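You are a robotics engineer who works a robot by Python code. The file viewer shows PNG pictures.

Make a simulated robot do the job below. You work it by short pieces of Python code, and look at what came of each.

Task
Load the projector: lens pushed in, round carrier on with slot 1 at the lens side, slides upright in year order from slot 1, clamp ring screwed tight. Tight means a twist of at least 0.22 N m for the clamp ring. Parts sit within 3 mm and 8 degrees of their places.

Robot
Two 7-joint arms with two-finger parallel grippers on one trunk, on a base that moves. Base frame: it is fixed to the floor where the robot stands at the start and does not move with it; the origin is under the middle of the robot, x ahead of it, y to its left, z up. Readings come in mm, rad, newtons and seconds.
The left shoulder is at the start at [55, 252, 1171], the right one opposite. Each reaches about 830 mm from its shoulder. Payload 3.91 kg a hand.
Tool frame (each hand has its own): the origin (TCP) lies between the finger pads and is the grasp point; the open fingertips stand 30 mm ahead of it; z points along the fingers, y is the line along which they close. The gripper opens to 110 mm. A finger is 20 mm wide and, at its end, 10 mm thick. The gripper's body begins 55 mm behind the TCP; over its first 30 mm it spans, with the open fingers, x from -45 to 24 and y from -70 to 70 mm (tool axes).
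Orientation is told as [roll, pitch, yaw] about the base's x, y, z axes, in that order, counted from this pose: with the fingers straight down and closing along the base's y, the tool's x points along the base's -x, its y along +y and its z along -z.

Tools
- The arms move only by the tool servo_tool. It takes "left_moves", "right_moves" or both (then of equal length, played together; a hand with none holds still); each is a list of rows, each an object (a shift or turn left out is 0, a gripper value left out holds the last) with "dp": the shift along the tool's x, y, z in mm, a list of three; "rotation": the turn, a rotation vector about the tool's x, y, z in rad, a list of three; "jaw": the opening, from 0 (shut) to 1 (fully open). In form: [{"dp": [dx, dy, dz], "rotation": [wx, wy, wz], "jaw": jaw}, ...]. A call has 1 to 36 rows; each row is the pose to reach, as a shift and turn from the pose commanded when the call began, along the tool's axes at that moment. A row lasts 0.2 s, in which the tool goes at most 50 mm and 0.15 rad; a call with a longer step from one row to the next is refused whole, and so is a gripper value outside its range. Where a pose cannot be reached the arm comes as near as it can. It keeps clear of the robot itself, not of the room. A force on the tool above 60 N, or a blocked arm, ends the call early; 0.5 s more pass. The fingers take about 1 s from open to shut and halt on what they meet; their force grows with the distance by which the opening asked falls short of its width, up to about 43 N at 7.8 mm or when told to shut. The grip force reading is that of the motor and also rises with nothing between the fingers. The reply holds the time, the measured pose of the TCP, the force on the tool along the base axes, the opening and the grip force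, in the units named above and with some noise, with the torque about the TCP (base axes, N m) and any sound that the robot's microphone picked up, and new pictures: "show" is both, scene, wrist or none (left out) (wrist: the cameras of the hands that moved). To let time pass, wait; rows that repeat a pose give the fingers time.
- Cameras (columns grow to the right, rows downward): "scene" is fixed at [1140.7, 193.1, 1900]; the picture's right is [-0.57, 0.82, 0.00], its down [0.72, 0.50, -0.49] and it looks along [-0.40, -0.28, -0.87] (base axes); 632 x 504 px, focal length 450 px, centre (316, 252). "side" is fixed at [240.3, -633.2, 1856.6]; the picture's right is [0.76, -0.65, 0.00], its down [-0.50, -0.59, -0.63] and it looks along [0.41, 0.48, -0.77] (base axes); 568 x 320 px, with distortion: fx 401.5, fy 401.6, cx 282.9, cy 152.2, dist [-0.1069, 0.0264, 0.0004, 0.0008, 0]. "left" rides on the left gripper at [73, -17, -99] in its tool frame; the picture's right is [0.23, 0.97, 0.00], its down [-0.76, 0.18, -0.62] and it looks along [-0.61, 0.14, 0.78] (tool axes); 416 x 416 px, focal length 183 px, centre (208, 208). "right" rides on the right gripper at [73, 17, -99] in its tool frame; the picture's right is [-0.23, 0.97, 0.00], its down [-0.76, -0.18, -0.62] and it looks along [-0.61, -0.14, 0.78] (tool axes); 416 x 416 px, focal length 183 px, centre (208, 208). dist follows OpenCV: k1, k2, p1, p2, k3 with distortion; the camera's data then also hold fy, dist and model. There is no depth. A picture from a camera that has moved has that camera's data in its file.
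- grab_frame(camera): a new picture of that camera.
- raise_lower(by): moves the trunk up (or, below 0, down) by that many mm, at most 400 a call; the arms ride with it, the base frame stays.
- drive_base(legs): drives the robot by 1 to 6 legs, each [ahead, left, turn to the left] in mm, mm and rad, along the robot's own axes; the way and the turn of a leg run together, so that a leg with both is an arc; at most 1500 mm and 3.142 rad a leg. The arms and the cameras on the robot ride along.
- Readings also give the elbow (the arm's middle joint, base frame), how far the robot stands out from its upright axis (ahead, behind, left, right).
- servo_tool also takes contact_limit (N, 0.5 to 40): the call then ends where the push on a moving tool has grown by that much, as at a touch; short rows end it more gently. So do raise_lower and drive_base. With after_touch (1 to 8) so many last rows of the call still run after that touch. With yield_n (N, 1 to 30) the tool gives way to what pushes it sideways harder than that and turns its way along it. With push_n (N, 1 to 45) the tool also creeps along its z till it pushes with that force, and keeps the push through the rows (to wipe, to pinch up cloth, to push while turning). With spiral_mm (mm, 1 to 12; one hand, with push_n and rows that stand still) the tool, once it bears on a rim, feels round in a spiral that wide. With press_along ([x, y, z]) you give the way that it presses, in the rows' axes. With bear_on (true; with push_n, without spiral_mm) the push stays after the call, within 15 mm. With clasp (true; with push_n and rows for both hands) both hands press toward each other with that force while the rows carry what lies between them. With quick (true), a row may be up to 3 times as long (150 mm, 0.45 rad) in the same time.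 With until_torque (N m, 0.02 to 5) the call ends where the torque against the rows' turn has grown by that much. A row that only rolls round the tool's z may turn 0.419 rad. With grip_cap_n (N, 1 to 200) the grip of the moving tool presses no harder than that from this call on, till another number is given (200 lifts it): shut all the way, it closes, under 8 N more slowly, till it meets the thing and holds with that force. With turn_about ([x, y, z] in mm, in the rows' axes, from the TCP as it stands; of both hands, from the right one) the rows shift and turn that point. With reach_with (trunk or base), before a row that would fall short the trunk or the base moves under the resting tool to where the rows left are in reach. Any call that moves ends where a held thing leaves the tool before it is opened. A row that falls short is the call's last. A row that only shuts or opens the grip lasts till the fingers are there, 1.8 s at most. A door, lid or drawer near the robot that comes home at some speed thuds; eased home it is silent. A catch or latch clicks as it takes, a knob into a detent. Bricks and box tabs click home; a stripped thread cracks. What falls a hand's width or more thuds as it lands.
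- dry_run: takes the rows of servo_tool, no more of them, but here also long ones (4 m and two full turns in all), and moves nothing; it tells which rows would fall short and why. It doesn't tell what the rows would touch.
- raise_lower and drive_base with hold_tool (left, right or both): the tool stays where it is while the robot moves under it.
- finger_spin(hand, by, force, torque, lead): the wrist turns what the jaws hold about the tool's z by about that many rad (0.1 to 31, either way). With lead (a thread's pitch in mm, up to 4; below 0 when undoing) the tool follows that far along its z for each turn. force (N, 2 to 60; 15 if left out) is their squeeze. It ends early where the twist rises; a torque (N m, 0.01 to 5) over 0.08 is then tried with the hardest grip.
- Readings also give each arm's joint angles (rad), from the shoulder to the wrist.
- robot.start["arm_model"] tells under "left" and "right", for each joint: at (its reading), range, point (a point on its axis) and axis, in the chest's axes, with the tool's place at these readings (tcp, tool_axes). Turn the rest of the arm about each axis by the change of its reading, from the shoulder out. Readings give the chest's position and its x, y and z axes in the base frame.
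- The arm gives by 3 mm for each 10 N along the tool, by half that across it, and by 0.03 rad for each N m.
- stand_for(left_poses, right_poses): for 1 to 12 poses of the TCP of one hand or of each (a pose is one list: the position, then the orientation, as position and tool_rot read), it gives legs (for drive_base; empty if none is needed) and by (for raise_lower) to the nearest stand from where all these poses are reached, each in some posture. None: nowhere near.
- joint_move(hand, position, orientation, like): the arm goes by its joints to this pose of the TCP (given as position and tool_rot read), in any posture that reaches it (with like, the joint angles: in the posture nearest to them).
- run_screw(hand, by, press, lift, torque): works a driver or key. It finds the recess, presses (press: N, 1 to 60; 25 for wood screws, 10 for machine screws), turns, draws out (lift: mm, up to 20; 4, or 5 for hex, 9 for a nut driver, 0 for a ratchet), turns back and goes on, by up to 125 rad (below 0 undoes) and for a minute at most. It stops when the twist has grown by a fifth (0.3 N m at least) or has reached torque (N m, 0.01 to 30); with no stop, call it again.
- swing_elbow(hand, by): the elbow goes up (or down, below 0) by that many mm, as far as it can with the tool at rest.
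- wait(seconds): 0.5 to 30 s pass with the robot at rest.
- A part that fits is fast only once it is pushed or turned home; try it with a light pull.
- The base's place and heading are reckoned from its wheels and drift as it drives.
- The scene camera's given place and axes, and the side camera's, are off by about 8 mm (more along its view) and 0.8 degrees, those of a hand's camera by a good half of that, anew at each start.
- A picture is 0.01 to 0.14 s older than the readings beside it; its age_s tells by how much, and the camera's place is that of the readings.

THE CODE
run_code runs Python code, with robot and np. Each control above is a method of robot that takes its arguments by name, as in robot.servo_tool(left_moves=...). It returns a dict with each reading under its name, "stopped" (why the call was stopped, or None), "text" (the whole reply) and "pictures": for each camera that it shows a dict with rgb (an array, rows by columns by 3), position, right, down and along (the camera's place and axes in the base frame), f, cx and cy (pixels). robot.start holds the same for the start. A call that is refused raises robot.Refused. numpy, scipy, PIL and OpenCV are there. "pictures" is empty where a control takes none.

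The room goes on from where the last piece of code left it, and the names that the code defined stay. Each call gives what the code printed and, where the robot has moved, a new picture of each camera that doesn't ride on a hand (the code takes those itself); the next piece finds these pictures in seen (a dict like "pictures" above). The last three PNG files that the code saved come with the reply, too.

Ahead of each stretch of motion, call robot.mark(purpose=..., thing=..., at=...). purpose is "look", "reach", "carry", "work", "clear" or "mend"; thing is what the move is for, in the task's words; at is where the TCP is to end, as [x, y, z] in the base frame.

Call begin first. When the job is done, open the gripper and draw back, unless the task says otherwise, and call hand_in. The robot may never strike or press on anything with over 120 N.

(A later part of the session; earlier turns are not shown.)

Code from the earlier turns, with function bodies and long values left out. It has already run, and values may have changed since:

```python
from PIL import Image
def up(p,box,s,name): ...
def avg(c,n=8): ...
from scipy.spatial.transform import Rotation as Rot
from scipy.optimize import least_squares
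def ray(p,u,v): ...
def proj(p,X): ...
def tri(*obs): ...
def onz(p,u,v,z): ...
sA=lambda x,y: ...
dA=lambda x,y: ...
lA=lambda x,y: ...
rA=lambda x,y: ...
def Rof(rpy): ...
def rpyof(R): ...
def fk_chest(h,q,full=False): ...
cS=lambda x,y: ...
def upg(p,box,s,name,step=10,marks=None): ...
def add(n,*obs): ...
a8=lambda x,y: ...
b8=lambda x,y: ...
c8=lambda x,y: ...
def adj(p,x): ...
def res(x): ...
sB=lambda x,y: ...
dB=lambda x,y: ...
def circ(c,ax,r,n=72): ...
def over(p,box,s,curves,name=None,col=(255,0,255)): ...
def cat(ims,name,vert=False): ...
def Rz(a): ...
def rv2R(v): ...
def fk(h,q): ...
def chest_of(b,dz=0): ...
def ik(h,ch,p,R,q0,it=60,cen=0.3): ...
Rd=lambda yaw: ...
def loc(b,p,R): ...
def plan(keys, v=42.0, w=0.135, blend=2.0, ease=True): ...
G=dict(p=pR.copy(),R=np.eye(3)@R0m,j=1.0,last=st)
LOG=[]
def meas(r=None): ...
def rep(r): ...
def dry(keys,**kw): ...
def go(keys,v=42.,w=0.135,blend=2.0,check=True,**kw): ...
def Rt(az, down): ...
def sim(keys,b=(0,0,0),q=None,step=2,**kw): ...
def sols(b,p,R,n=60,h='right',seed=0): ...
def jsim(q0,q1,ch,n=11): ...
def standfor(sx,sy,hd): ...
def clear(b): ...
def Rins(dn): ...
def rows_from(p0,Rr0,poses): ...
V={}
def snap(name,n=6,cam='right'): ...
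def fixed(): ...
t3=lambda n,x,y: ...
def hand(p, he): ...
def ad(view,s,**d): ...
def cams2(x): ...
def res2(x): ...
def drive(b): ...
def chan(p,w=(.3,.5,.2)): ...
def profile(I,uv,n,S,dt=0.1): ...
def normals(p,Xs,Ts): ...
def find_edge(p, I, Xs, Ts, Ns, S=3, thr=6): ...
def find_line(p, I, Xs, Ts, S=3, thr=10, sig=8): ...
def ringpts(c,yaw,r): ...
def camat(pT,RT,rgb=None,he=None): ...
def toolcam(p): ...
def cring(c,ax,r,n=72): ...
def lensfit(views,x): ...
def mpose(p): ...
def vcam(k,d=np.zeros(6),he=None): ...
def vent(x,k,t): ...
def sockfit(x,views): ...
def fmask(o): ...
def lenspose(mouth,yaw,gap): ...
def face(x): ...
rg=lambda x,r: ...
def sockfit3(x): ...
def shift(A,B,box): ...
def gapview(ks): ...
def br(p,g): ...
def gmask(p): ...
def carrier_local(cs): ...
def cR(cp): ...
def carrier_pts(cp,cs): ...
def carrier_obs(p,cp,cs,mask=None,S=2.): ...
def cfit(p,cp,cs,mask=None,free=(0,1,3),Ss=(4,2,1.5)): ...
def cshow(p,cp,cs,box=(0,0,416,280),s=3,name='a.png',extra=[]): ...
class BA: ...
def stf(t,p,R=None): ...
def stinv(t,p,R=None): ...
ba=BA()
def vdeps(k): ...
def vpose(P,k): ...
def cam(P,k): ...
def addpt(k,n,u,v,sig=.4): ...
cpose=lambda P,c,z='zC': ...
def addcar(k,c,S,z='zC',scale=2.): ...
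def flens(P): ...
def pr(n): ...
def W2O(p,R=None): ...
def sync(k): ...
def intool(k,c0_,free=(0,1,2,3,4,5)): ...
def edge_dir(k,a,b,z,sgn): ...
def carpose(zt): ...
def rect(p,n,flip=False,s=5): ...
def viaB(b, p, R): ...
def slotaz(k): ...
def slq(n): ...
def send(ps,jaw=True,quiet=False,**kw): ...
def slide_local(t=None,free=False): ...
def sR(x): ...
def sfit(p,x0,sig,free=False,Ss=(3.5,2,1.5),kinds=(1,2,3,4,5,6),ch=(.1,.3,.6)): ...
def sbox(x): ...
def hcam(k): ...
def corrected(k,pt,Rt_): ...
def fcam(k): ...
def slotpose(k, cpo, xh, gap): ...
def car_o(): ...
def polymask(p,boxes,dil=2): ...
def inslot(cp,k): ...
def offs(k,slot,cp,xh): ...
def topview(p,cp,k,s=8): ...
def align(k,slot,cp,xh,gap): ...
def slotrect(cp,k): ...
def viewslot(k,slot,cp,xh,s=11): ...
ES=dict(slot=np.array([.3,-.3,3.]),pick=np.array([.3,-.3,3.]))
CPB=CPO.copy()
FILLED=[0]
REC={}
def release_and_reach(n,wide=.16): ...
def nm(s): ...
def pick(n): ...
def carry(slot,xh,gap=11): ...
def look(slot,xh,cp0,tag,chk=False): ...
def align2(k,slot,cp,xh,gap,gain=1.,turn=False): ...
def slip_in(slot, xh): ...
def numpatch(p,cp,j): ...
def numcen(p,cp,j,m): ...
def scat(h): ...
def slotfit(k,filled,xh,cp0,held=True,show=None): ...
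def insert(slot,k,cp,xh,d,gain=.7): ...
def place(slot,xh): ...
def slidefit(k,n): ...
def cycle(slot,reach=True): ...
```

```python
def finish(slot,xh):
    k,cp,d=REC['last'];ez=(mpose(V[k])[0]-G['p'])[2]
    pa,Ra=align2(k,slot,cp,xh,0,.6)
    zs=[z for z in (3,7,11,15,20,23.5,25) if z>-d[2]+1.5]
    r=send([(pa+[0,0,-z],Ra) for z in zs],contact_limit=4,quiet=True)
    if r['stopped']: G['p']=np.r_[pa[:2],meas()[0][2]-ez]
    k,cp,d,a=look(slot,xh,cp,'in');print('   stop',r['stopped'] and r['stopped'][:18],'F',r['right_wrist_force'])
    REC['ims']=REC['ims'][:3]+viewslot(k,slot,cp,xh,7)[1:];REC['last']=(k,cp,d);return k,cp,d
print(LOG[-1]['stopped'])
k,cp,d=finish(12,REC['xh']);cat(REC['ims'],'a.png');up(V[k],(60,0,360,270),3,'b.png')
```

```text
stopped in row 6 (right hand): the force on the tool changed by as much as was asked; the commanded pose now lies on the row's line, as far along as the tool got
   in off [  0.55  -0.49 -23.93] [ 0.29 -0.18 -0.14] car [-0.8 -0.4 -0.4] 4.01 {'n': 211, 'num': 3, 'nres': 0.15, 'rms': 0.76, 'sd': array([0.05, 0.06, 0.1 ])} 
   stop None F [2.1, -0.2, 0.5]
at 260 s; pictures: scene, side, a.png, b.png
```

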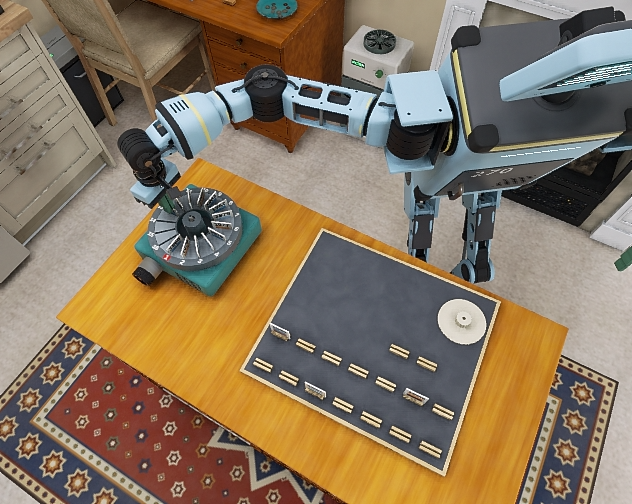

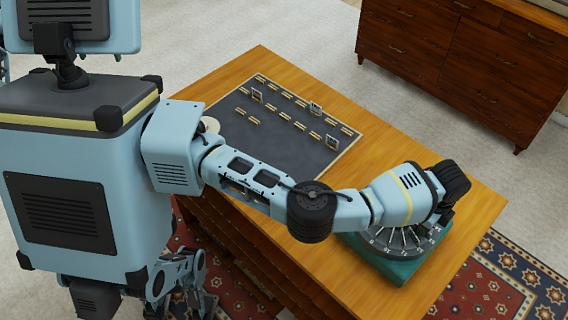

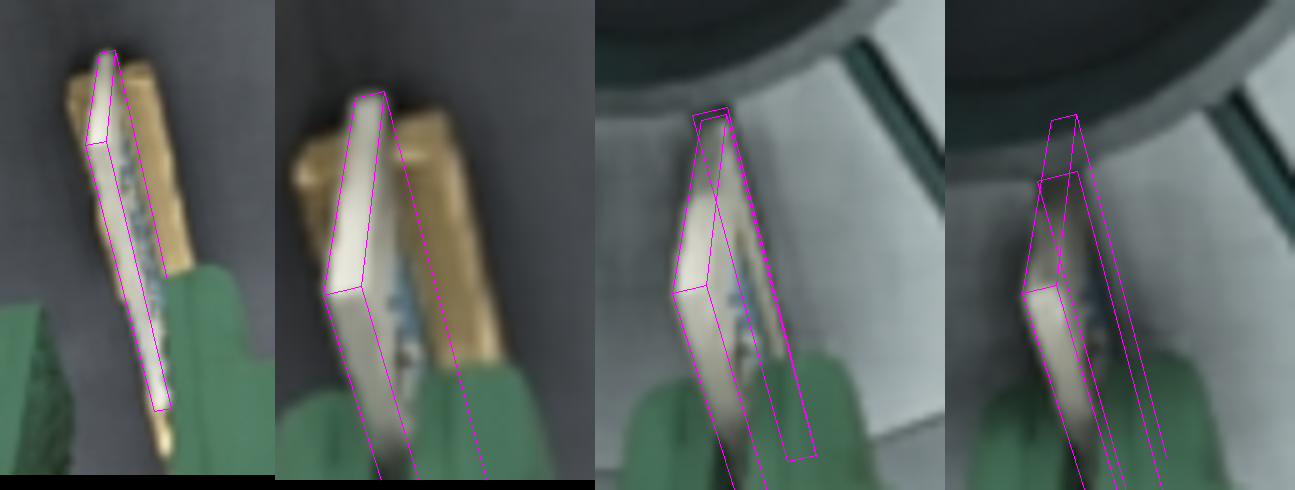

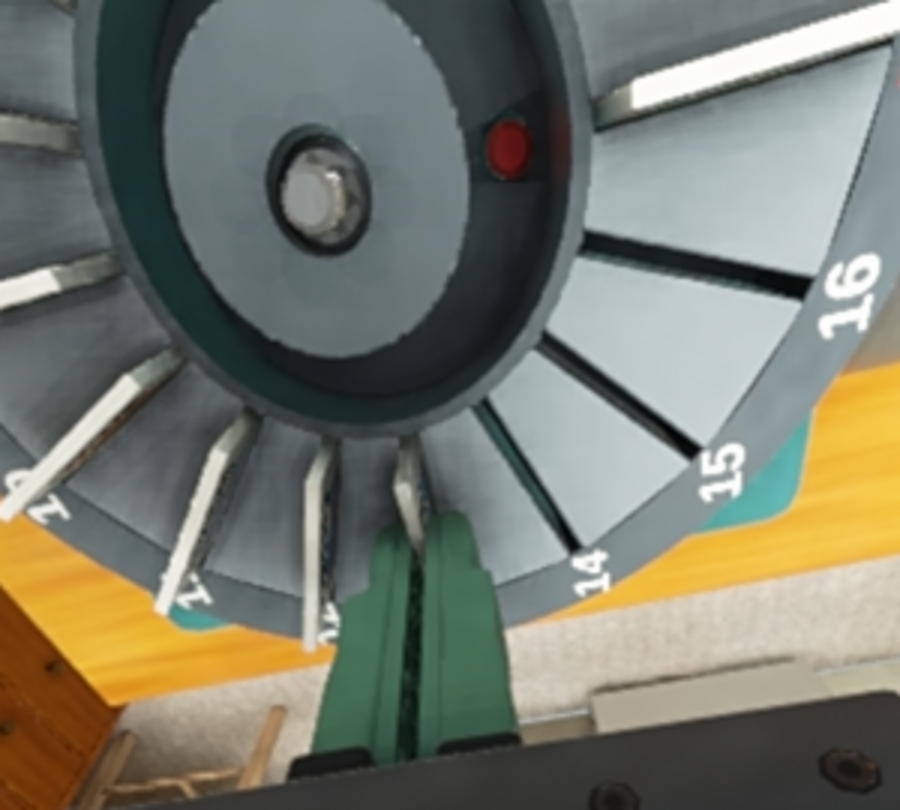

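```python
FILLED.append(12)
def insert(slot,k,cp,xh,d,gain=.7):
    ez=(mpose(V[k])[0]-G['p'])[2]
    pa,Ra=align2(k,slot,cp,xh,0,gain)
    r=send([(pa+[0,0,-z],Ra) for z in (-max(d[2]-1.2,0),1.5,5,10,15,20,23.5,25.0)],contact_limit=3.5,quiet=True)
    if r['stopped']: G['p']=np.r_[pa[:2],meas()[0][2]-ez]
    k,cp,d,a=look(slot,xh,cp,'in');print('   stop',r['stopped'] and r['stopped'][:18],'F',r['right_wrist_force'])
    REC['ims']+=viewslot(k,slot,cp,xh,7)[1:];REC['last']=(k,cp,d)
    if abs(d[2])<2.5 and np.linalg.norm(d[:2])<2.2: k,cp,d=slip_in(slot,xh)
    if -23<d[2]<-3: k,cp,d=finish(slot,xh)
    assert d[2]<-23,'not seated'
    FILLED.append(slot);return k,cp
cycle(13)
```

```text
M5 1994 found [-0.6  0.3 -0.1] [97.8 -0.7] {1: (12, 0.03), 2: (12, -0.04), 4: (3, -0.02), 5: (1, -0.71)} err [ 1.5 -0.8  1.2]
  grip w 2.1 F [0.4, 0.5, 0.4] in hand [  1.15   0.57 -17.86] [ 0.   -1.1   0.13] {2: (12, 0.0), 4: (3, 0.01)} err [ 0.3 -1.9  3.1]
   hover off [-0.3  -1.93 12.58] [ 0.09 -0.07 -0.02] car [ 0.  -0.3 -0.9] 4.05 {'n': 212, 'num': 2, 'nres': 0.1, 'rms': 0.75, 'sd': array([0.05, 0.06, 0.14])} 
   near off [0.4  0.47 1.91] [ 0.04 -0.06 -0.05] car [-0.3  0.1 -0.5] 4.03 {'n': 204, 'num': 2, 'nres': 0.06, 'rms': 0.76, 'sd': array([0.05, 0.06, 0.13])}  hand recheck [-0.67  0.09] {4: (3, -0.25), 6: (9, -0.0)}
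   in off [ -1.2    0.02 -24.56] [ 0.02 -0.06 -0.03] car [ 0.3 -0.7  0.1] 4.02 {'n': 186, 'num': 2, 'nres': 0.13, 'rms': 0.81, 'sd': array([0.05, 0.07, 0.11])} 
   stop stopped in row 8 ( F [-0.1, -0.4, 0.0]
t 275.6 {'slot': array([ 0.93, -0.5 ,  4.2 ]), 'pick': array([ 0.5 , -1.08,  3.28])}
at 276 s; pictures: scene, side, b.png, a.png
```

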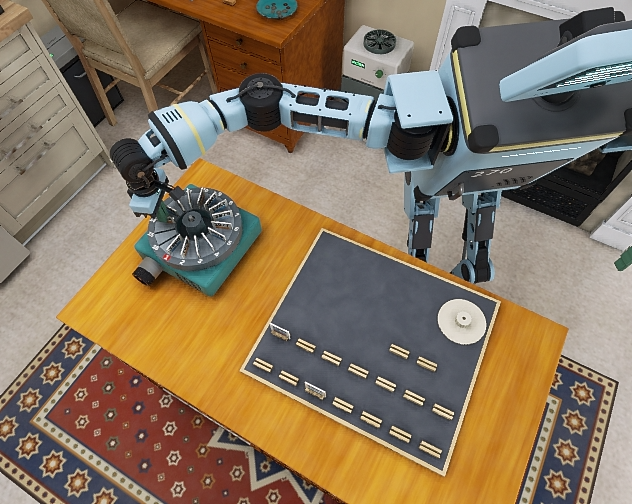

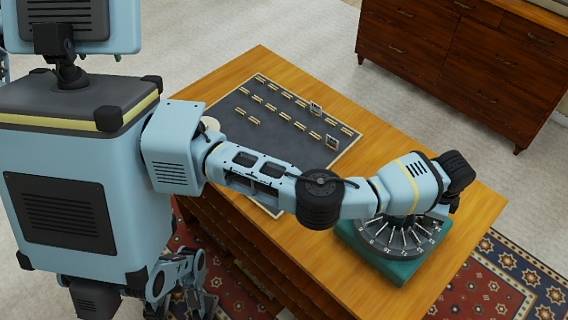

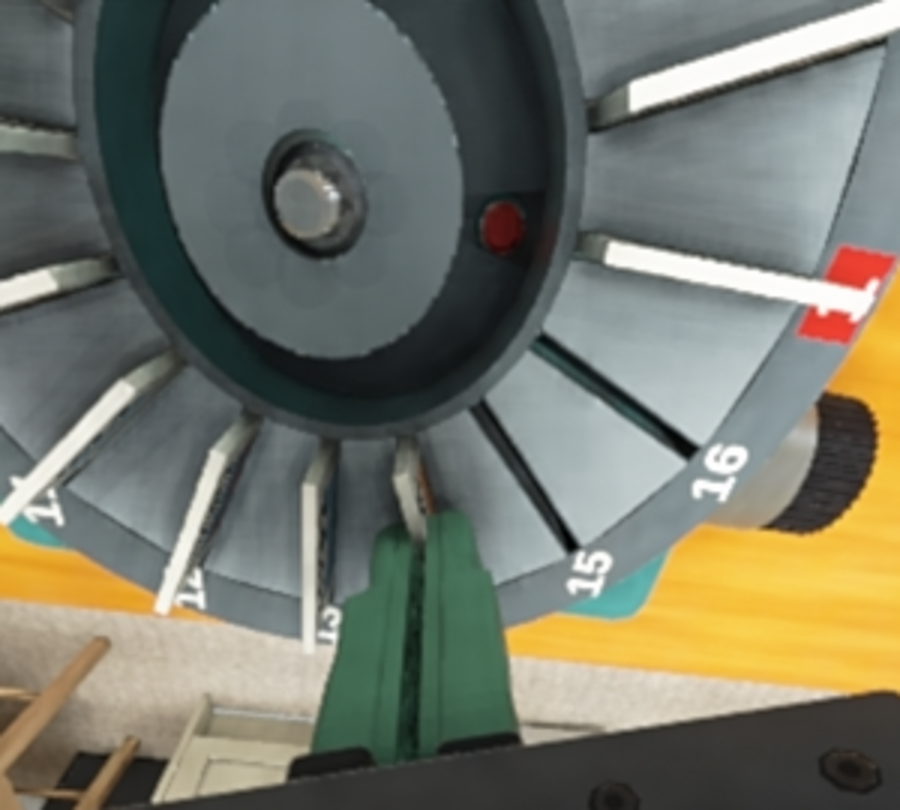

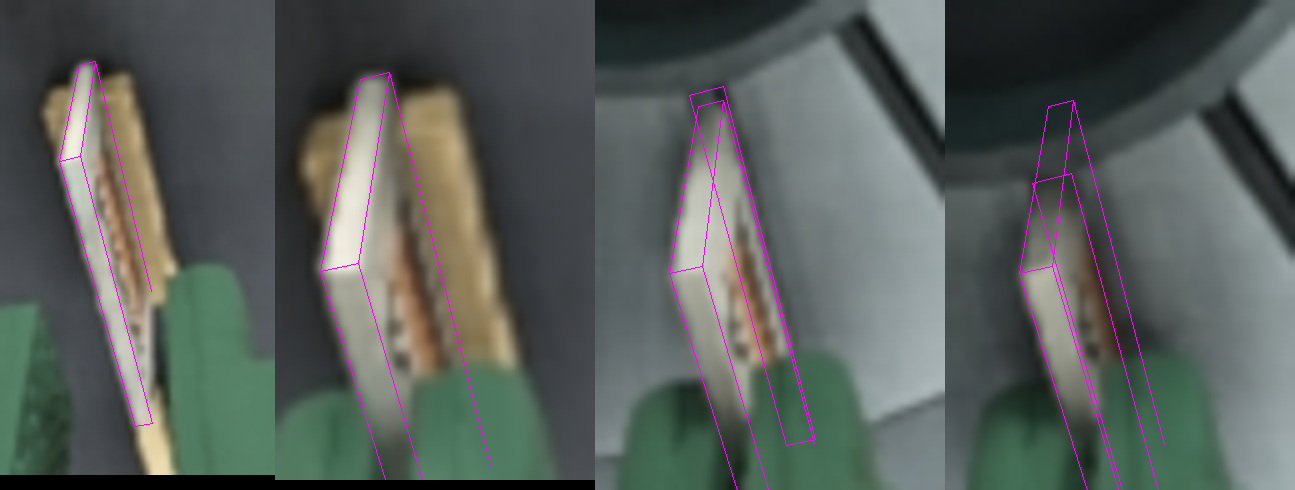

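```python
CPB[3]=np.radians(4.05);cycle(14)
```

```text
F2 1997 found [-1.5  0.   0. ] [97.9 -0.4] {1: (12, 0.02), 2: (12, -0.02), 4: (3, 0.03)} err [ 1.2 -1.5  2.3]
  grip w 2.0 F [4.2, 0.6, 0.0] in hand [  0.21   0.6  -16.68] [ 0.   -1.21  0.04] {2: (12, 0.0), 4: (3, -0.0)} err [ 1.  -1.5  3. ]
   hover off [-0.28  2.53  9.31] [-0.17  0.11  0.19] car [ 0.2 -1.3  0.1] 4.04 {'n': 188, 'num': 1, 'nres': 0.14, 'rms': 0.76, 'sd': array([0.06, 0.06, 0.13])} 
   near off [-0.94 -1.94  3.83] [-0.27  0.08  0.17] car [-0.3 -0.4 -0. ] 4.09 {'n': 188, 'num': 1, 'nres': 0.1, 'rms': 0.76, 'sd': array([0.05, 0.06, 0.13])}  hand recheck [-0.33 -1.19] {4: (3, -0.01), 6: (8, 0.03)}
   trim off [-0.57  0.24  2.6 ] [-0.19  0.15  0.17] car [-0.4 -0.   0. ] 4.04 {'n': 180, 'num': 1, 'nres': 0.15, 'rms': 0.77, 'sd': array([0.06, 0.06, 0.13])} 
   in off [ -0.12  -0.5  -24.87] [-0.01  0.13 -0.01] car [-0.1 -0.2 -0.2] 3.98 {'n': 168, 'num': 1, 'nres': 0.08, 'rms': 1.12, 'sd': array([0.06, 0.06, 0.11])} 
   stop None F [0.5, 0.9, 0.2]
t 289.7 {'slot': array([0.93, 0.41, 3.85]), 'pick': array([ 1.02, -1.23,  3.18])}
at 290 s; pictures: scene, side, b.png, a.png
```

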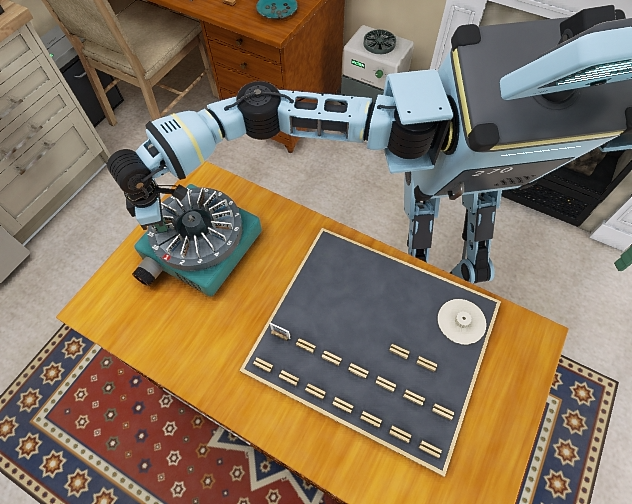

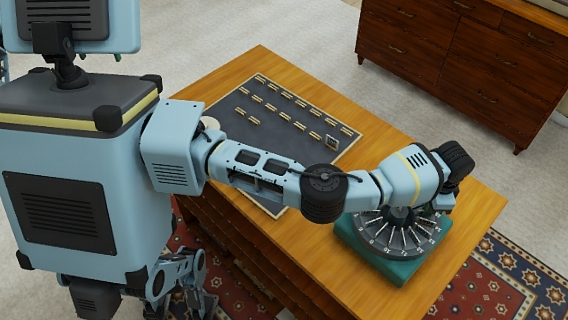

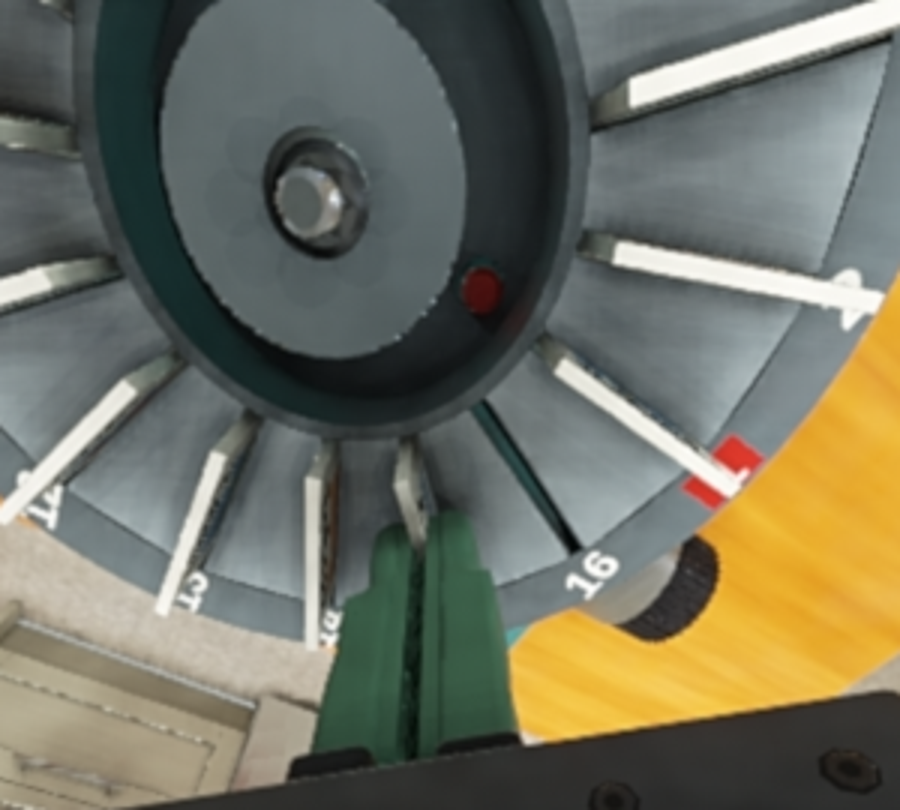

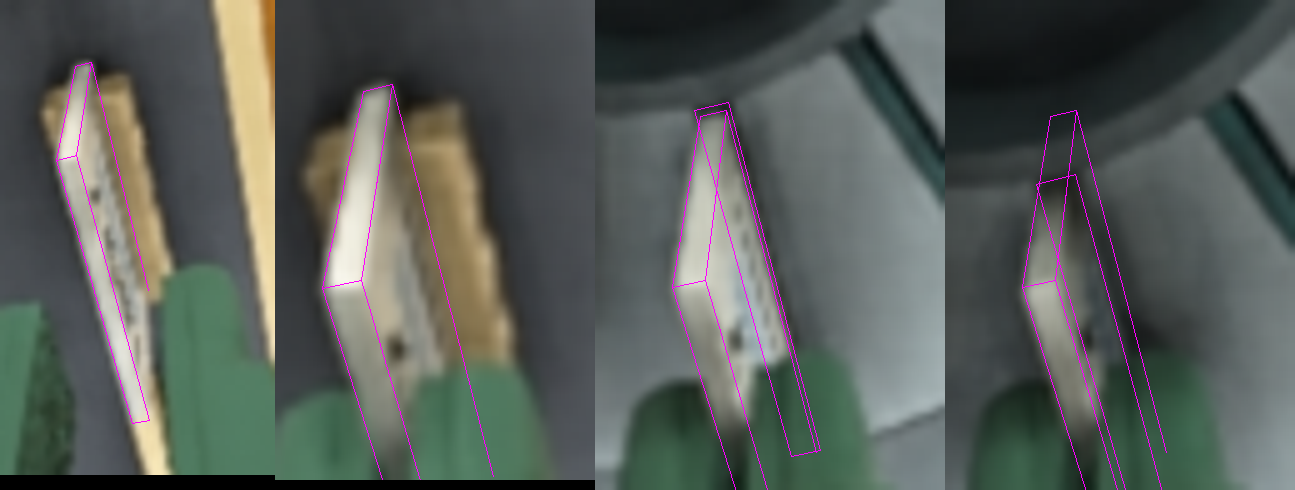

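```python
def look(slot,xh,cp0,tag,chk=False):
    k=nm(8);cp,p,info=slotfit(k,FILLED,xh,cp0);d,a=offs(k,slot,cp,xh)
    print('  ',tag,'off',d.round(2),a.round(2),'car',(cp[:3]-CPB[:3]).round(1),round(np.degrees(cp[3]),2),info)
    assert info['n']+6*info['num']>=45 and info['rms']<1.8 and np.linalg.norm((cp-CPB)[:2])<5,'carrier fit'
    return k,cp,d,a
CPB[3]=np.radians(4.0);cycle(15)
```

```text
M0 1999 found [-2.3  0.1 -0. ] [97.9 -0.7] {1: (12, 0.01), 2: (12, 0.0), 4: (3, -0.05), 5: (3, -0.06)} err [1.  1.8 2.5]
  grip w 2.2 F [1.6, 0.1, 0.0] in hand [  0.55   0.66 -16.27] [ 0.   -0.8  -0.08] {2: (12, 0.0), 4: (3, -0.0)} err [1.5 0.9 2.7]
   hover off [-2.32 -0.82 10.88] [ 0.08 -0.08  0.22] car [ 0.2 -0.1 -0.1] 3.87 {'n': 63, 'num': 5, 'nres': 0.09, 'rms': 0.76, 'sd': array([0.1 , 0.12, 0.24])}
   near off [1.   0.52 2.65] [ 0.08 -0.09  0.18] car [ 0.2 -0.1  0.4] 3.86 {'n': 52, 'num': 5, 'nres': 0.11, 'rms': 0.94, 'sd': array([0.1 , 0.13, 0.27])}
   trim off [0.54 0.07 1.67] [ 0.13 -0.1   0.18] car [ 0.4  0.1 -0.9] 3.88 {'n': 54, 'num': 5, 'nres': 0.09, 'rms': 1.05, 'sd': array([0.1 , 0.13, 0.27])}
   in off [ -1.19  -0.15 -25.72] [ 0.14 -0.09  0.18] car [ 1.   0.4 -0.3] 3.81 {'n': 42, 'num': 4, 'nres': 0.09, 'rms': 1.14, 'sd': array([0.1 , 0.12, 0.25])}
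   stop None F [0.1, 0.2, -0.2]
t 303.2 {'slot': array([0.51, 0.35, 3.76]), 'pick': array([ 1.68, -0.37,  3.  ])}
at 303 s; pictures: scene, side, b.png, a.png
```

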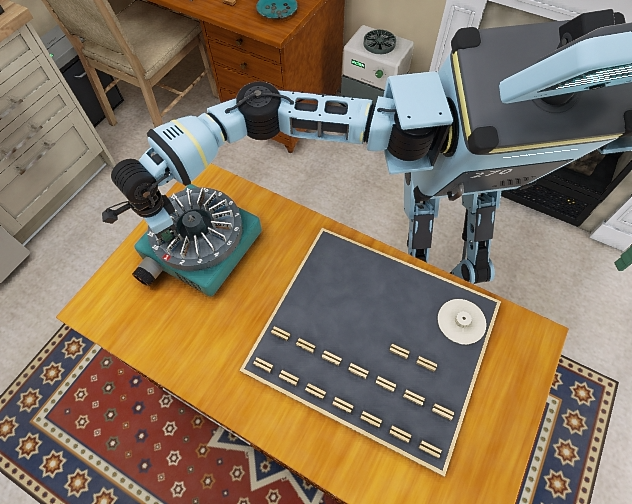

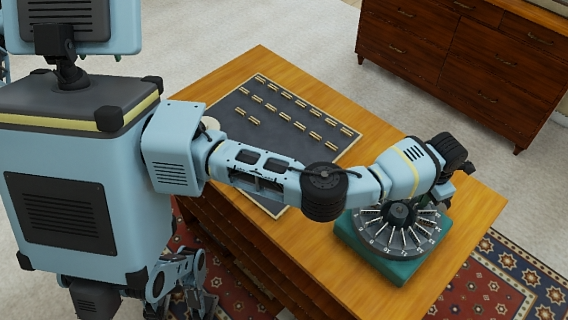

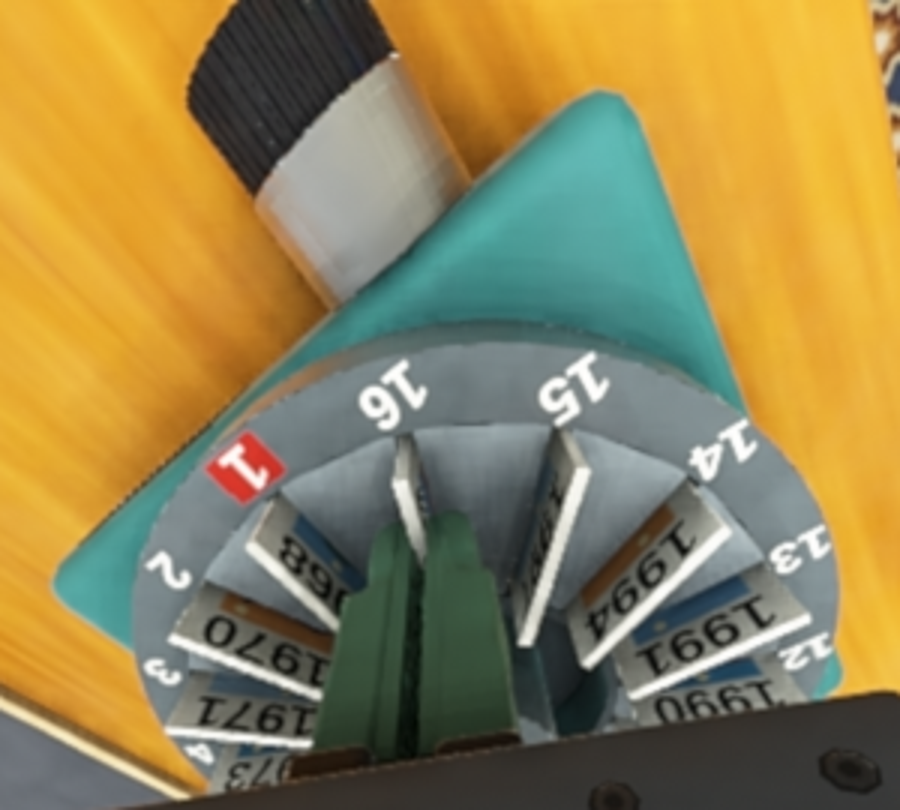

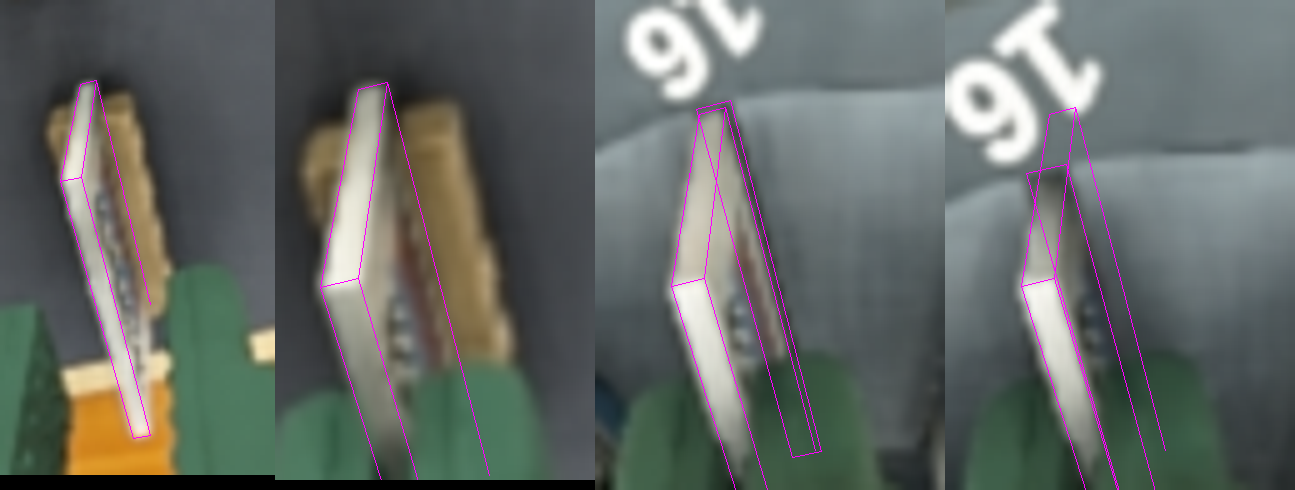

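```python
rg_=W2O(ba.P['Xring hole']);print(rg_)
p0,R0_=G['p'].copy(),G['R'].copy()
robot.mark(purpose='clear',thing='slide 1999',at=[float(v) for v in p0+[0,0,55]])
send([(p0,R0_,.09)],quiet=True)
Rr=Rt(135,90);hv=np.r_[rg_[:2],930]-ES['pick']
go([(np.r_[p0[:2],1030],R0_,.09),([850,-400,1050],Rt(-8,90),.5)],quiet=True);kf=nm(8)
robot.mark(purpose='reach',thing='clamp ring',at=[float(rg_[0]),float(rg_[1]),888.])
K=[([780,-100,1030],Rt(55,90),.5),([660,200,985],Rt(120,90),.48),(hv+[0,0,25],Rr),(hv,Rr)]
print(dry(K+[(hv-[0,0,42],Rr),(hv+[10,-10,60],Rr),([760,-100,1050],Rr),([801,-414,1050],Rr),([801,-414,1000],Rr),([801,-414,1000],Rt(20,90)),([801,-414,1000],Rt(-100,90))]))
go(K);kr=nm(8)
up(V[kf],(60,20,360,270),4,'a.png');up(V[kr],(110,50,310,250),5,'b.png')
```

```text
[619.04 262.88 872.77]
(74, 'every row is in reach')
t 310.2 stop None p [614.8, 262.0, 929.8] rot [-0.006, 0.001, -0.788] F [0.8, -0.1, 0.0] M [-0.01, -0.01, -0.02] w 53.1 g 0.1
   q [1.752, 0.724, -1.501, 2.173, -1.745, 1.6, -0.18] elb [765.8, -8.7, 1114.2] chest [255.8, 139.7, 1181.5]
    {"right joints allow a turn about the tool's z of": [3.316, -2.793]}
    err [-2.6 -1.3  2.8] [-4.  5. -3.]
at 310 s; pictures: scene, side, a.png, b.png
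```

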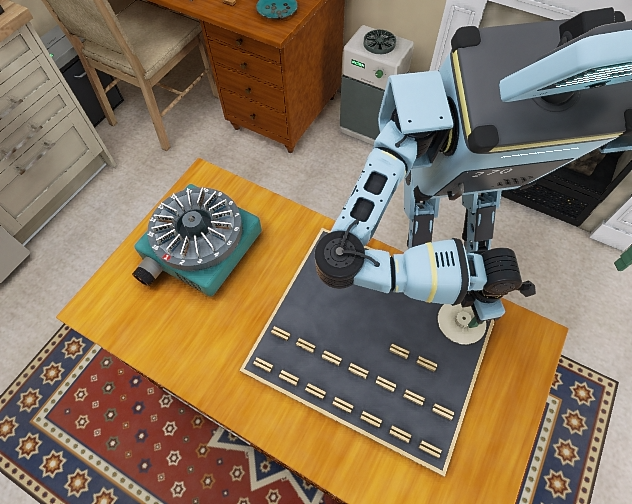

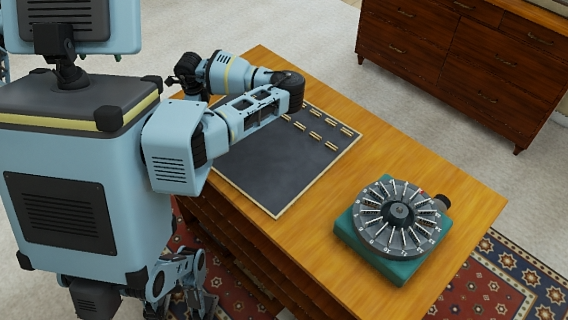

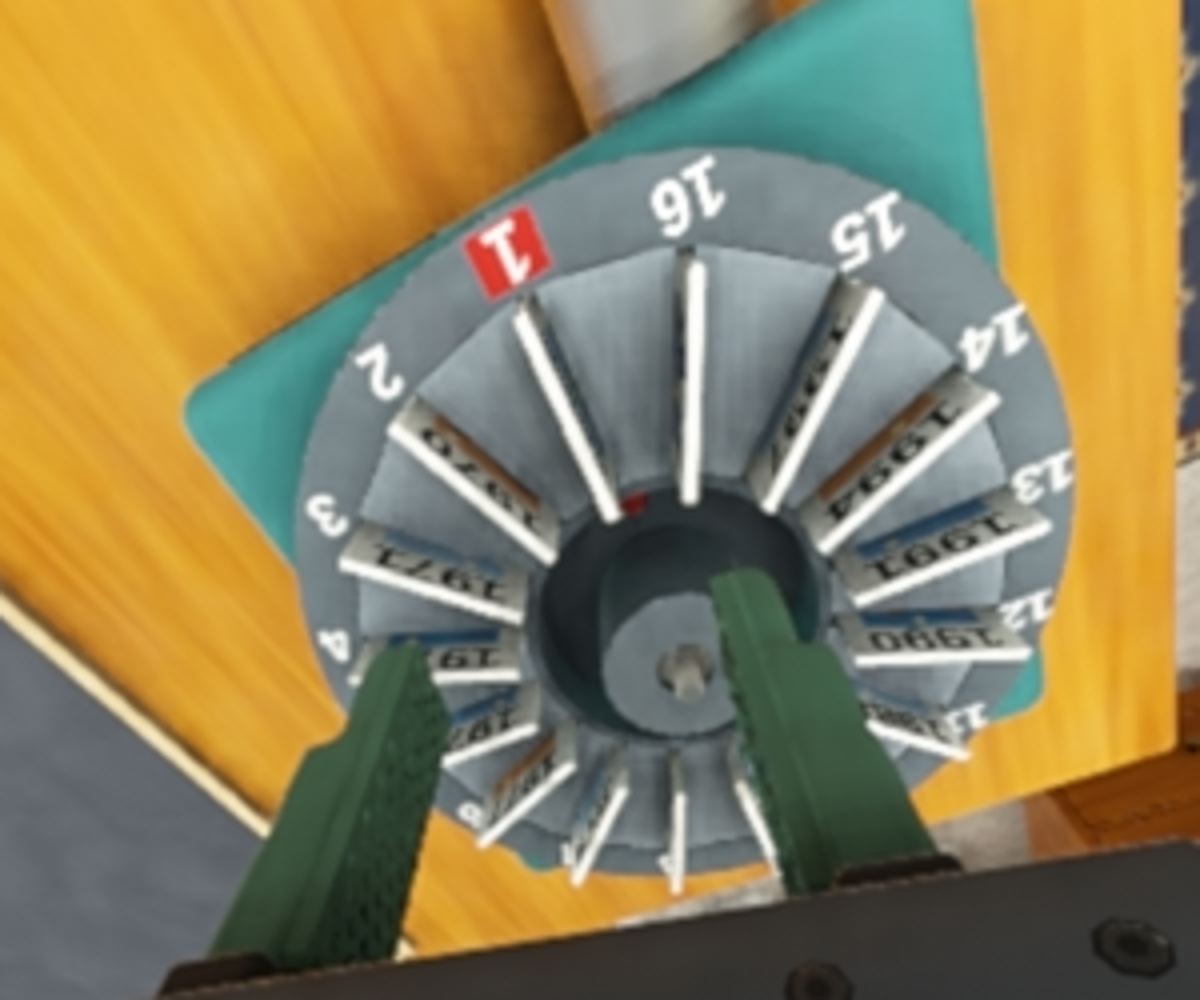

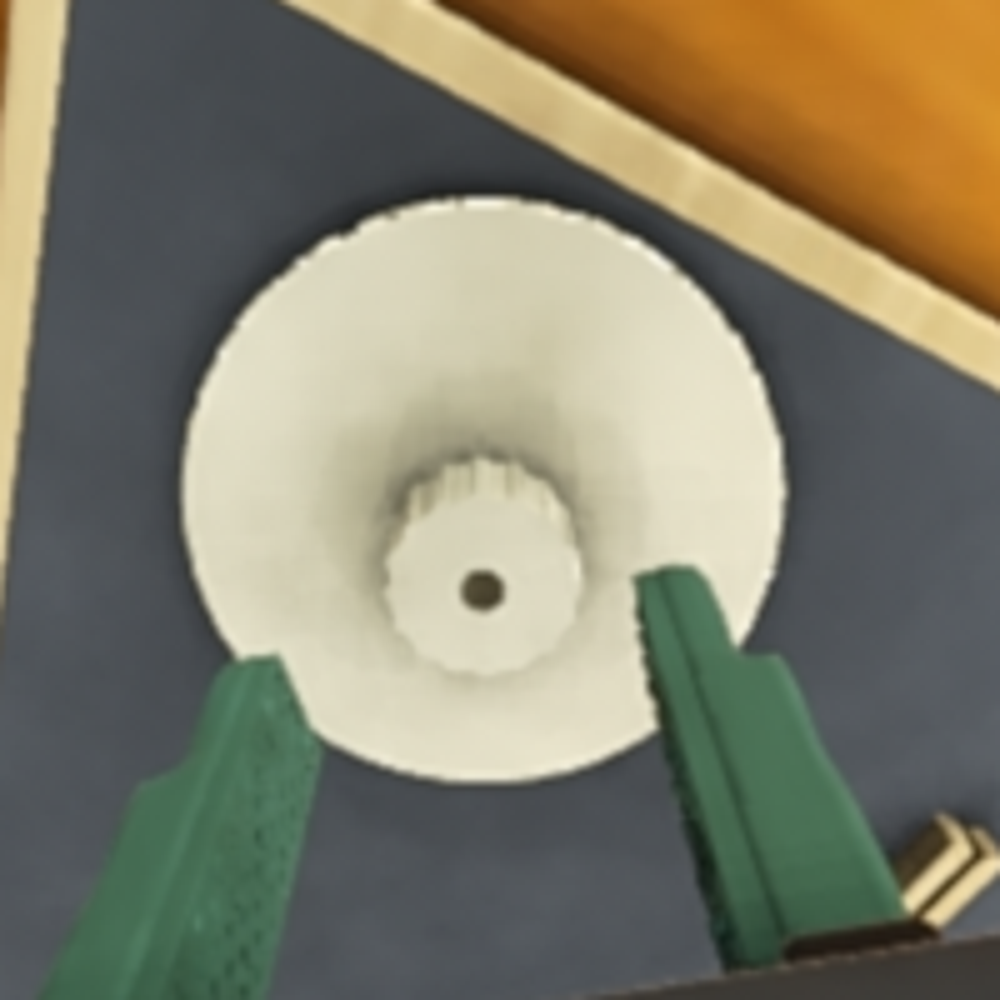

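```python
kr2=nm(8)
p=hcam(kr2)
print(mpose(V[kr2]))
upg(p,(0,0,416,416),2,'a.png')
upg(p,(136,78,276,218),7,'b.png')
print(shift(V[kr],V[kr2],(140,80,275,215)) if True else '')
s_,d_=fixed()
cat([Image.fromarray(s_['rgb']),Image.fromarray(d_['rgb'])],'c.png')
```

```text
(array([615.21, 262.74, 929.89]), array([[-0.71,  0.71, -0.  ],
       [ 0.71,  0.71, -0.  ],
       [ 0.  , -0.01, -1.  ]]))
[ 0. -0.]
at 310 s; pictures: a.png, b.png, c.png
```

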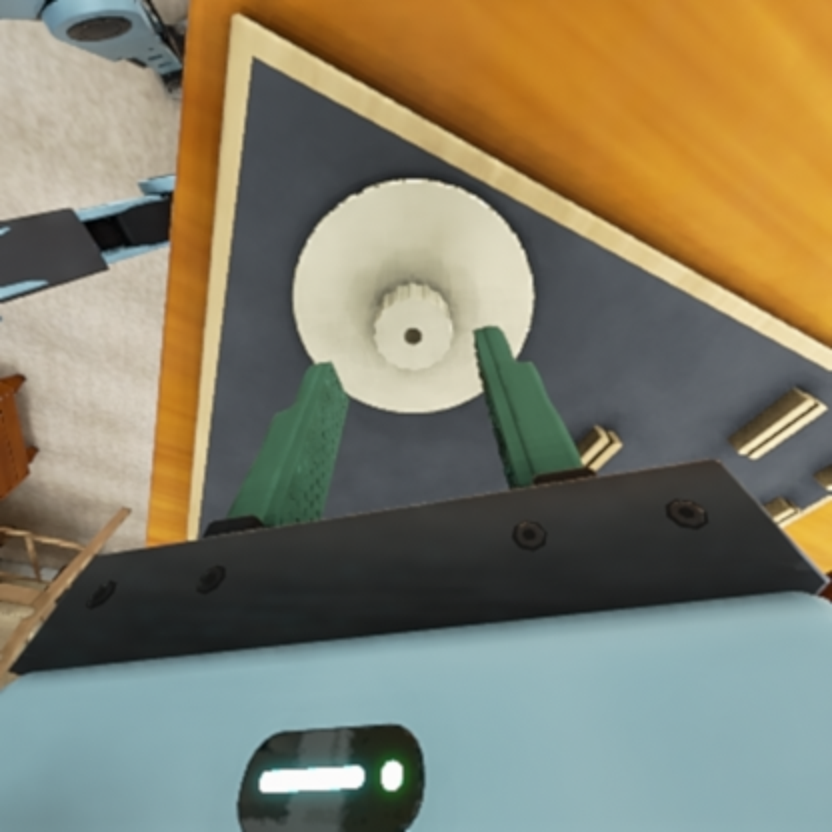

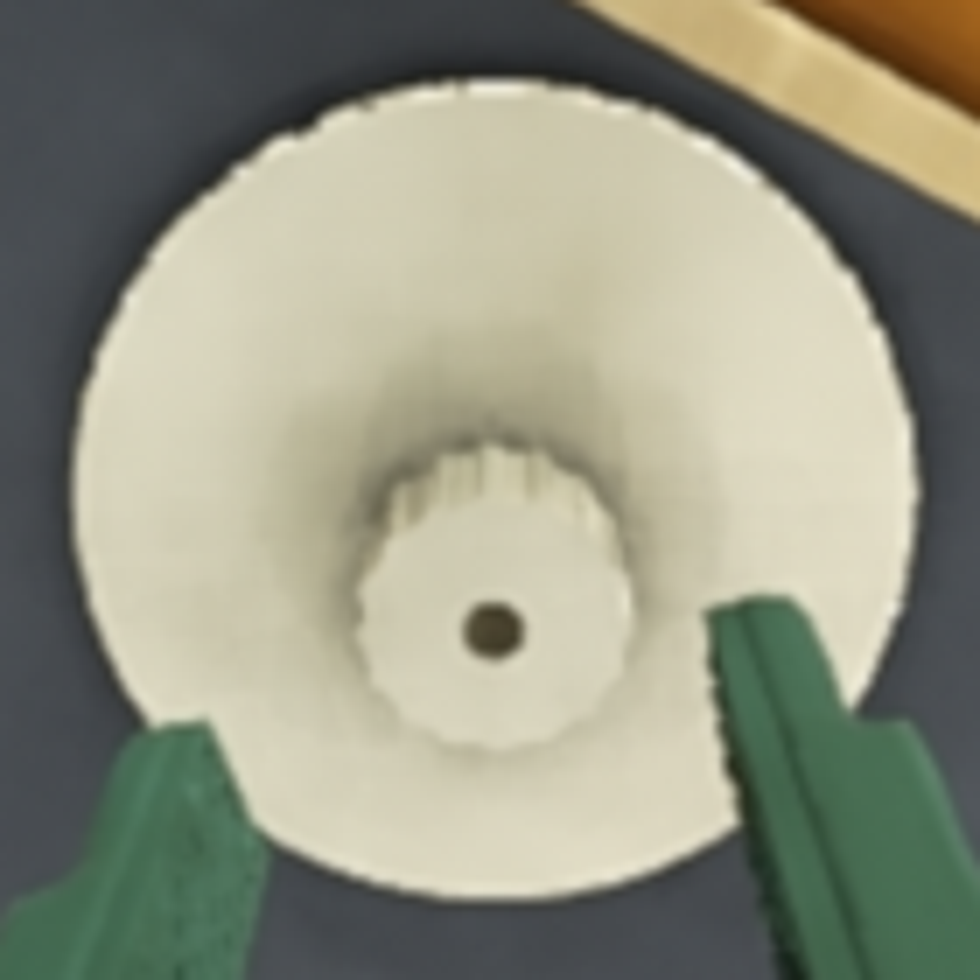

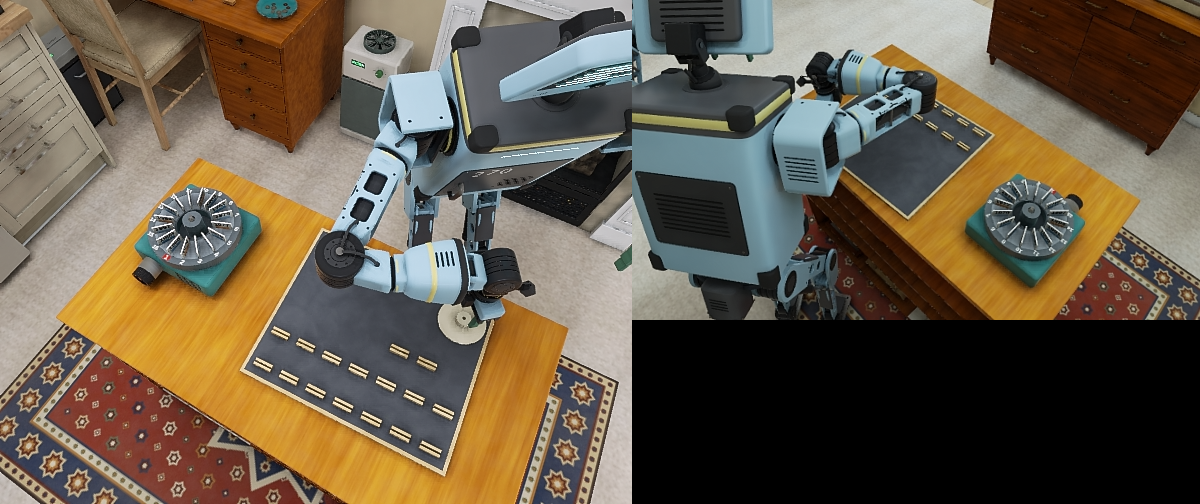

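```python
from scipy.ndimage import binary_dilation
def holecen(p,u,v,rad=7):
    I=p['rgb'].astype(float).mean(2);yy,xx=np.mgrid[:I.shape[0],:I.shape[1]]
    for _ in range(3):
        d=np.hypot(xx+.5-u,yy+.5-v);bg=np.median(I[(d>rad)&(d<rad+2)]);lo=np.min(I[d<3])
        w=np.clip((bg-I)/(bg-lo)-.2,0,.4)*(d<rad);u=((xx+.5)*w).sum()/w.sum();v=((yy+.5)*w).sum()/w.sum()
    return u,v,np.sqrt(w.sum()/.4/np.pi)
p=hcam(kr2);hu=holecen(p,206.5,168);print(hu)
I=p['rgb'].astype(float).mean(2);gm=binary_dilation(gmask(p),iterations=3)
def discfit(p,c,r,z,I,gm,sgn=1):
    t=np.linspace(0,2*np.pi,120,endpoint=False);E=np.c_[np.cos(t),np.sin(t),0*t];T=np.c_[-np.sin(t),np.cos(t),0*t];x=np.r_[c[:2],r]
    for S in (4,2,1.5):
        X=np.r_[x[:2],z]+x[2]*E;o,n,ok=find_edge(p,I,X,T,-sgn*E,S=S)
        oi=np.clip(o.astype(int),0,415);ok&=~gm[oi[:,1],oi[:,0]]
        ok&=np.sum((p['position']-X)*E,1)<0
        f=lambda x:np.sum((proj(p,np.r_[x[:2],z]+x[2]*E)-o)*n,1)[ok]
        s=least_squares(f,x,loss='soft_l1',f_scale=.3);x=s.x
    return x,ok.sum(),s.fun.std()
for z in (852.5,853.5,854.5): print(z,discfit(p,rg_,58,z,I,gm))
for z in (870,872,874,876): print(z,onz(p,hu[0],hu[1],z), hu[2]*np.dot(onz(p,hu[0],hu[1],z)-p['position'],p['along'])/p['f'])
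```

```text
(np.float64(206.5664755664756), np.float64(168.13651963651967), np.float64(4.321672220539364))
852.5 (array([617.69, 262.07,  58.65]), np.int64(67), np.float64(0.1388474291803667))
853.5 (array([617.47, 262.44,  58.32]), np.int64(67), np.float64(0.13849555358656448))
854.5 (array([617.25, 262.82,  57.97]), np.int64(67), np.float64(0.13605234989057194))
870 [617.75 261.79 870.  ] 3.97751803226539
872 [617.25 262.63 872.  ] 3.9261663469827717
874 [616.75 263.48 874.  ] 3.874814661700155
876 [616.25 264.32 876.  ] 3.823462976417537
at 310 s; pictures: none, as the robot has not moved
```

```python
rg_=np.array([617.3,262.7,872.3])
pt=np.array([617.3,262.7,887.0])
pc,Rc=corrected(kr2,pt,Rr)
print(pc,Rot.from_matrix(Rc@Rr.T).as_rotvec())
robot.mark(purpose='reach',thing='clamp ring',at=[float(x) for x in pt])
r=go([(pc,Rc,0.42)],v=20,contact_limit=6) if False else go([(pc,Rc,0.42)],v=14)
k=nm(6);kg0=k
p=hcam(k);hu=holecen(p,*proj(p,rg_)[0],rad=9);print(hu,onz(p,hu[0],hu[1],872.3),mpose(V[k])[0])
upg(p,(100,80,320,300),4,'a.png')
```

```text
[619.45 263.22 884.11] [ 0. -0.  0.]
t 311.9 stop None p [620.6, 262.5, 889.2] rot [0.001, 0.001, -0.784] F [-0.6, 0.8, -0.2] M [0.01, 0.0, 0.03] w 47.2 g 0.0
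   q [1.679, 0.728, -1.55, 2.136, -1.85, 1.543, -0.215] elb [764.8, -10.1, 1095.3] chest [255.8, 139.7, 1181.5]
    {"right joints allow a turn about the tool's z of": [3.316, -2.793]}
    err [ 1.1 -0.7  5.1] [-1.  5. -1.]
(np.float64(201.03448716855664), np.float64(190.4515730241282), np.float64(5.2627241982660875)) [617.96 263.28 872.3 ] [620.49 262.99 888.86]
at 312 s; pictures: scene, side, a.png
```

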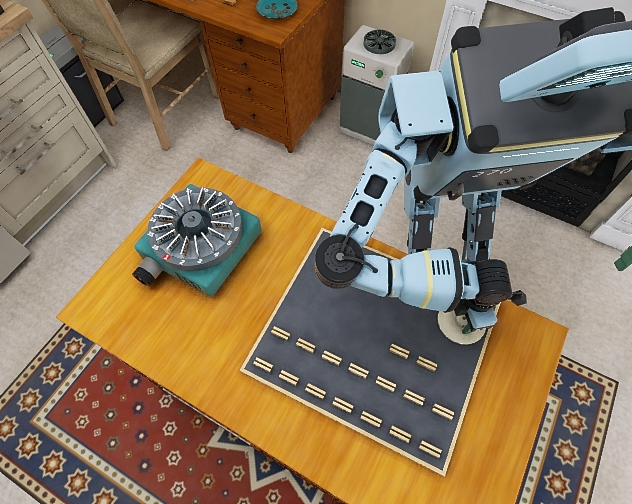

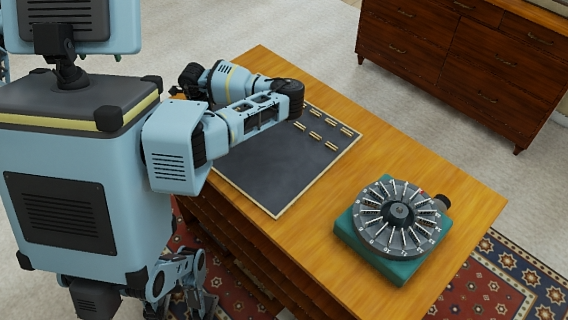

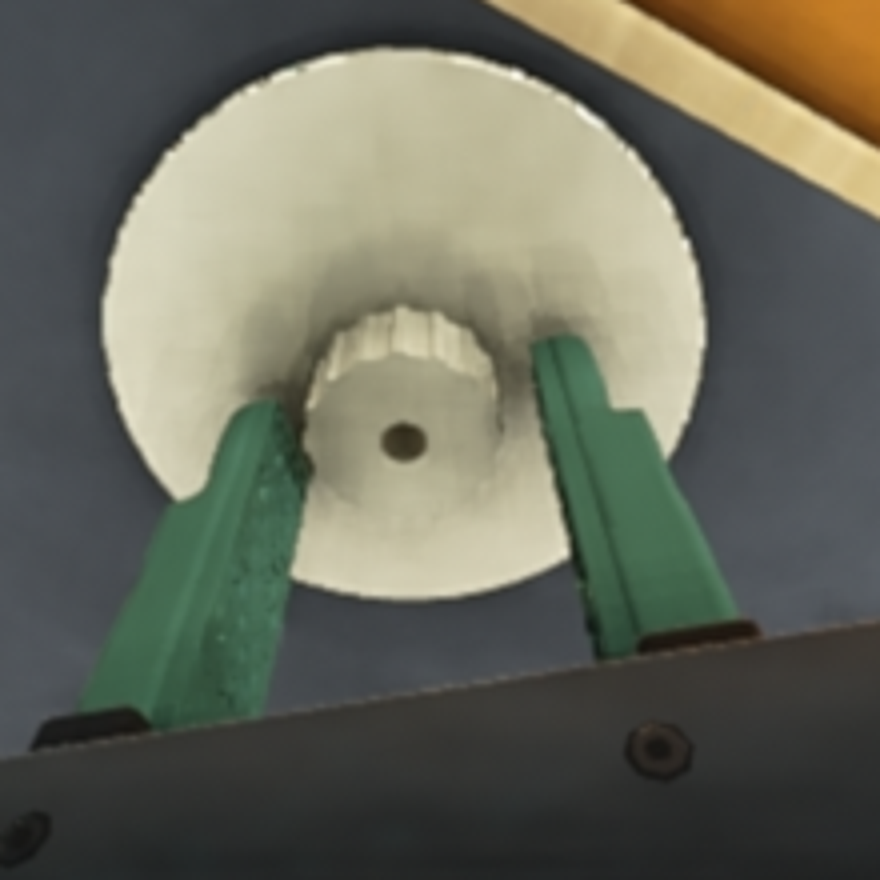

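```python
pc=G['p']+np.array([-2.6,0.3,-1.6])
robot.mark(purpose='reach',thing='clamp ring',at=[618.,263.3,887.2])
r=send([(pc,G['R'],0.38),(pc,G['R'],0.35)],grip_cap_n=22)
k=nm(6);kg1=k
p=hcam(k);hu=holecen(p,*proj(p,[618,263.3,872.3])[0],rad=9);h=onz(p,hu[0],hu[1],872.3);pm,Rm=mpose(V[k]);print(hu,h,pm,(h-pm)@Rm)
if np.abs(((h-pm)@Rm)[:2]).max()<1.2:
    r=send([(G['p'],G['R'],0.0)],grip_cap_n=22)
    k=nm(6);kg2=k
    p=hcam(k);hu=holecen(p,*proj(p,[618,263.3,872.3])[0],rad=9);h=onz(p,hu[0],hu[1],872.3);pm,Rm=mpose(V[k]);print(hu,h,pm,(h-pm)@Rm)
upg(p,(100,80,320,300),4,'a.png')
```

```text
t 312.5 stop None p [617.6, 263.7, 886.6] rot [0.001, 0.001, -0.784] F [0.6, 0.2, -0.3] M [-0.03, 0.02, 0.02] w 37.8 g 0.1
   q [1.674, 0.719, -1.552, 2.135, -1.857, 1.541, -0.208] elb [760.9, -7.6, 1094.1] chest [255.8, 139.8, 1181.5]
    {"right joints allow a turn about the tool's z of": [3.316, -2.793]}
    err [0.7 0.2 4.1] [-1.  5. -1.]
(np.float64(202.65693614873393), np.float64(194.92500210313793), np.float64(5.157450370127513)) [617.37 263.1  872.3 ] [617.66 264.19 886.59] [-0.56 -0.98 14.29]
t 313.0 stop None p [617.6, 263.6, 886.5] rot [0.001, 0.001, -0.784] F [0.3, -0.8, -0.9] M [0.03, -0.04, 0.04] w 34.7 g 20.1
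   q [1.674, 0.719, -1.552, 2.135, -1.857, 1.541, -0.206] elb [760.9, -7.6, 1094.1] chest [255.9, 139.7, 1181.5]
    {'left_mean force': [0.0, 0.07, 0.17], 'right_mean force': [-0.01, -0.05, 0.44], "right joints allow a turn about the tool's z of": [3.316, -2.793]}
    err [0.7 0.1 4. ] [-1.  5. -1.]
(np.float64(203.15480176939928), np.float64(194.9773864153127), np.float64(5.188609713438717)) [617.66 263.21 872.3 ] [617.66 264.09 886.49] [-0.62 -0.63 14.19]
at 313 s; pictures: scene, side, a.png
```

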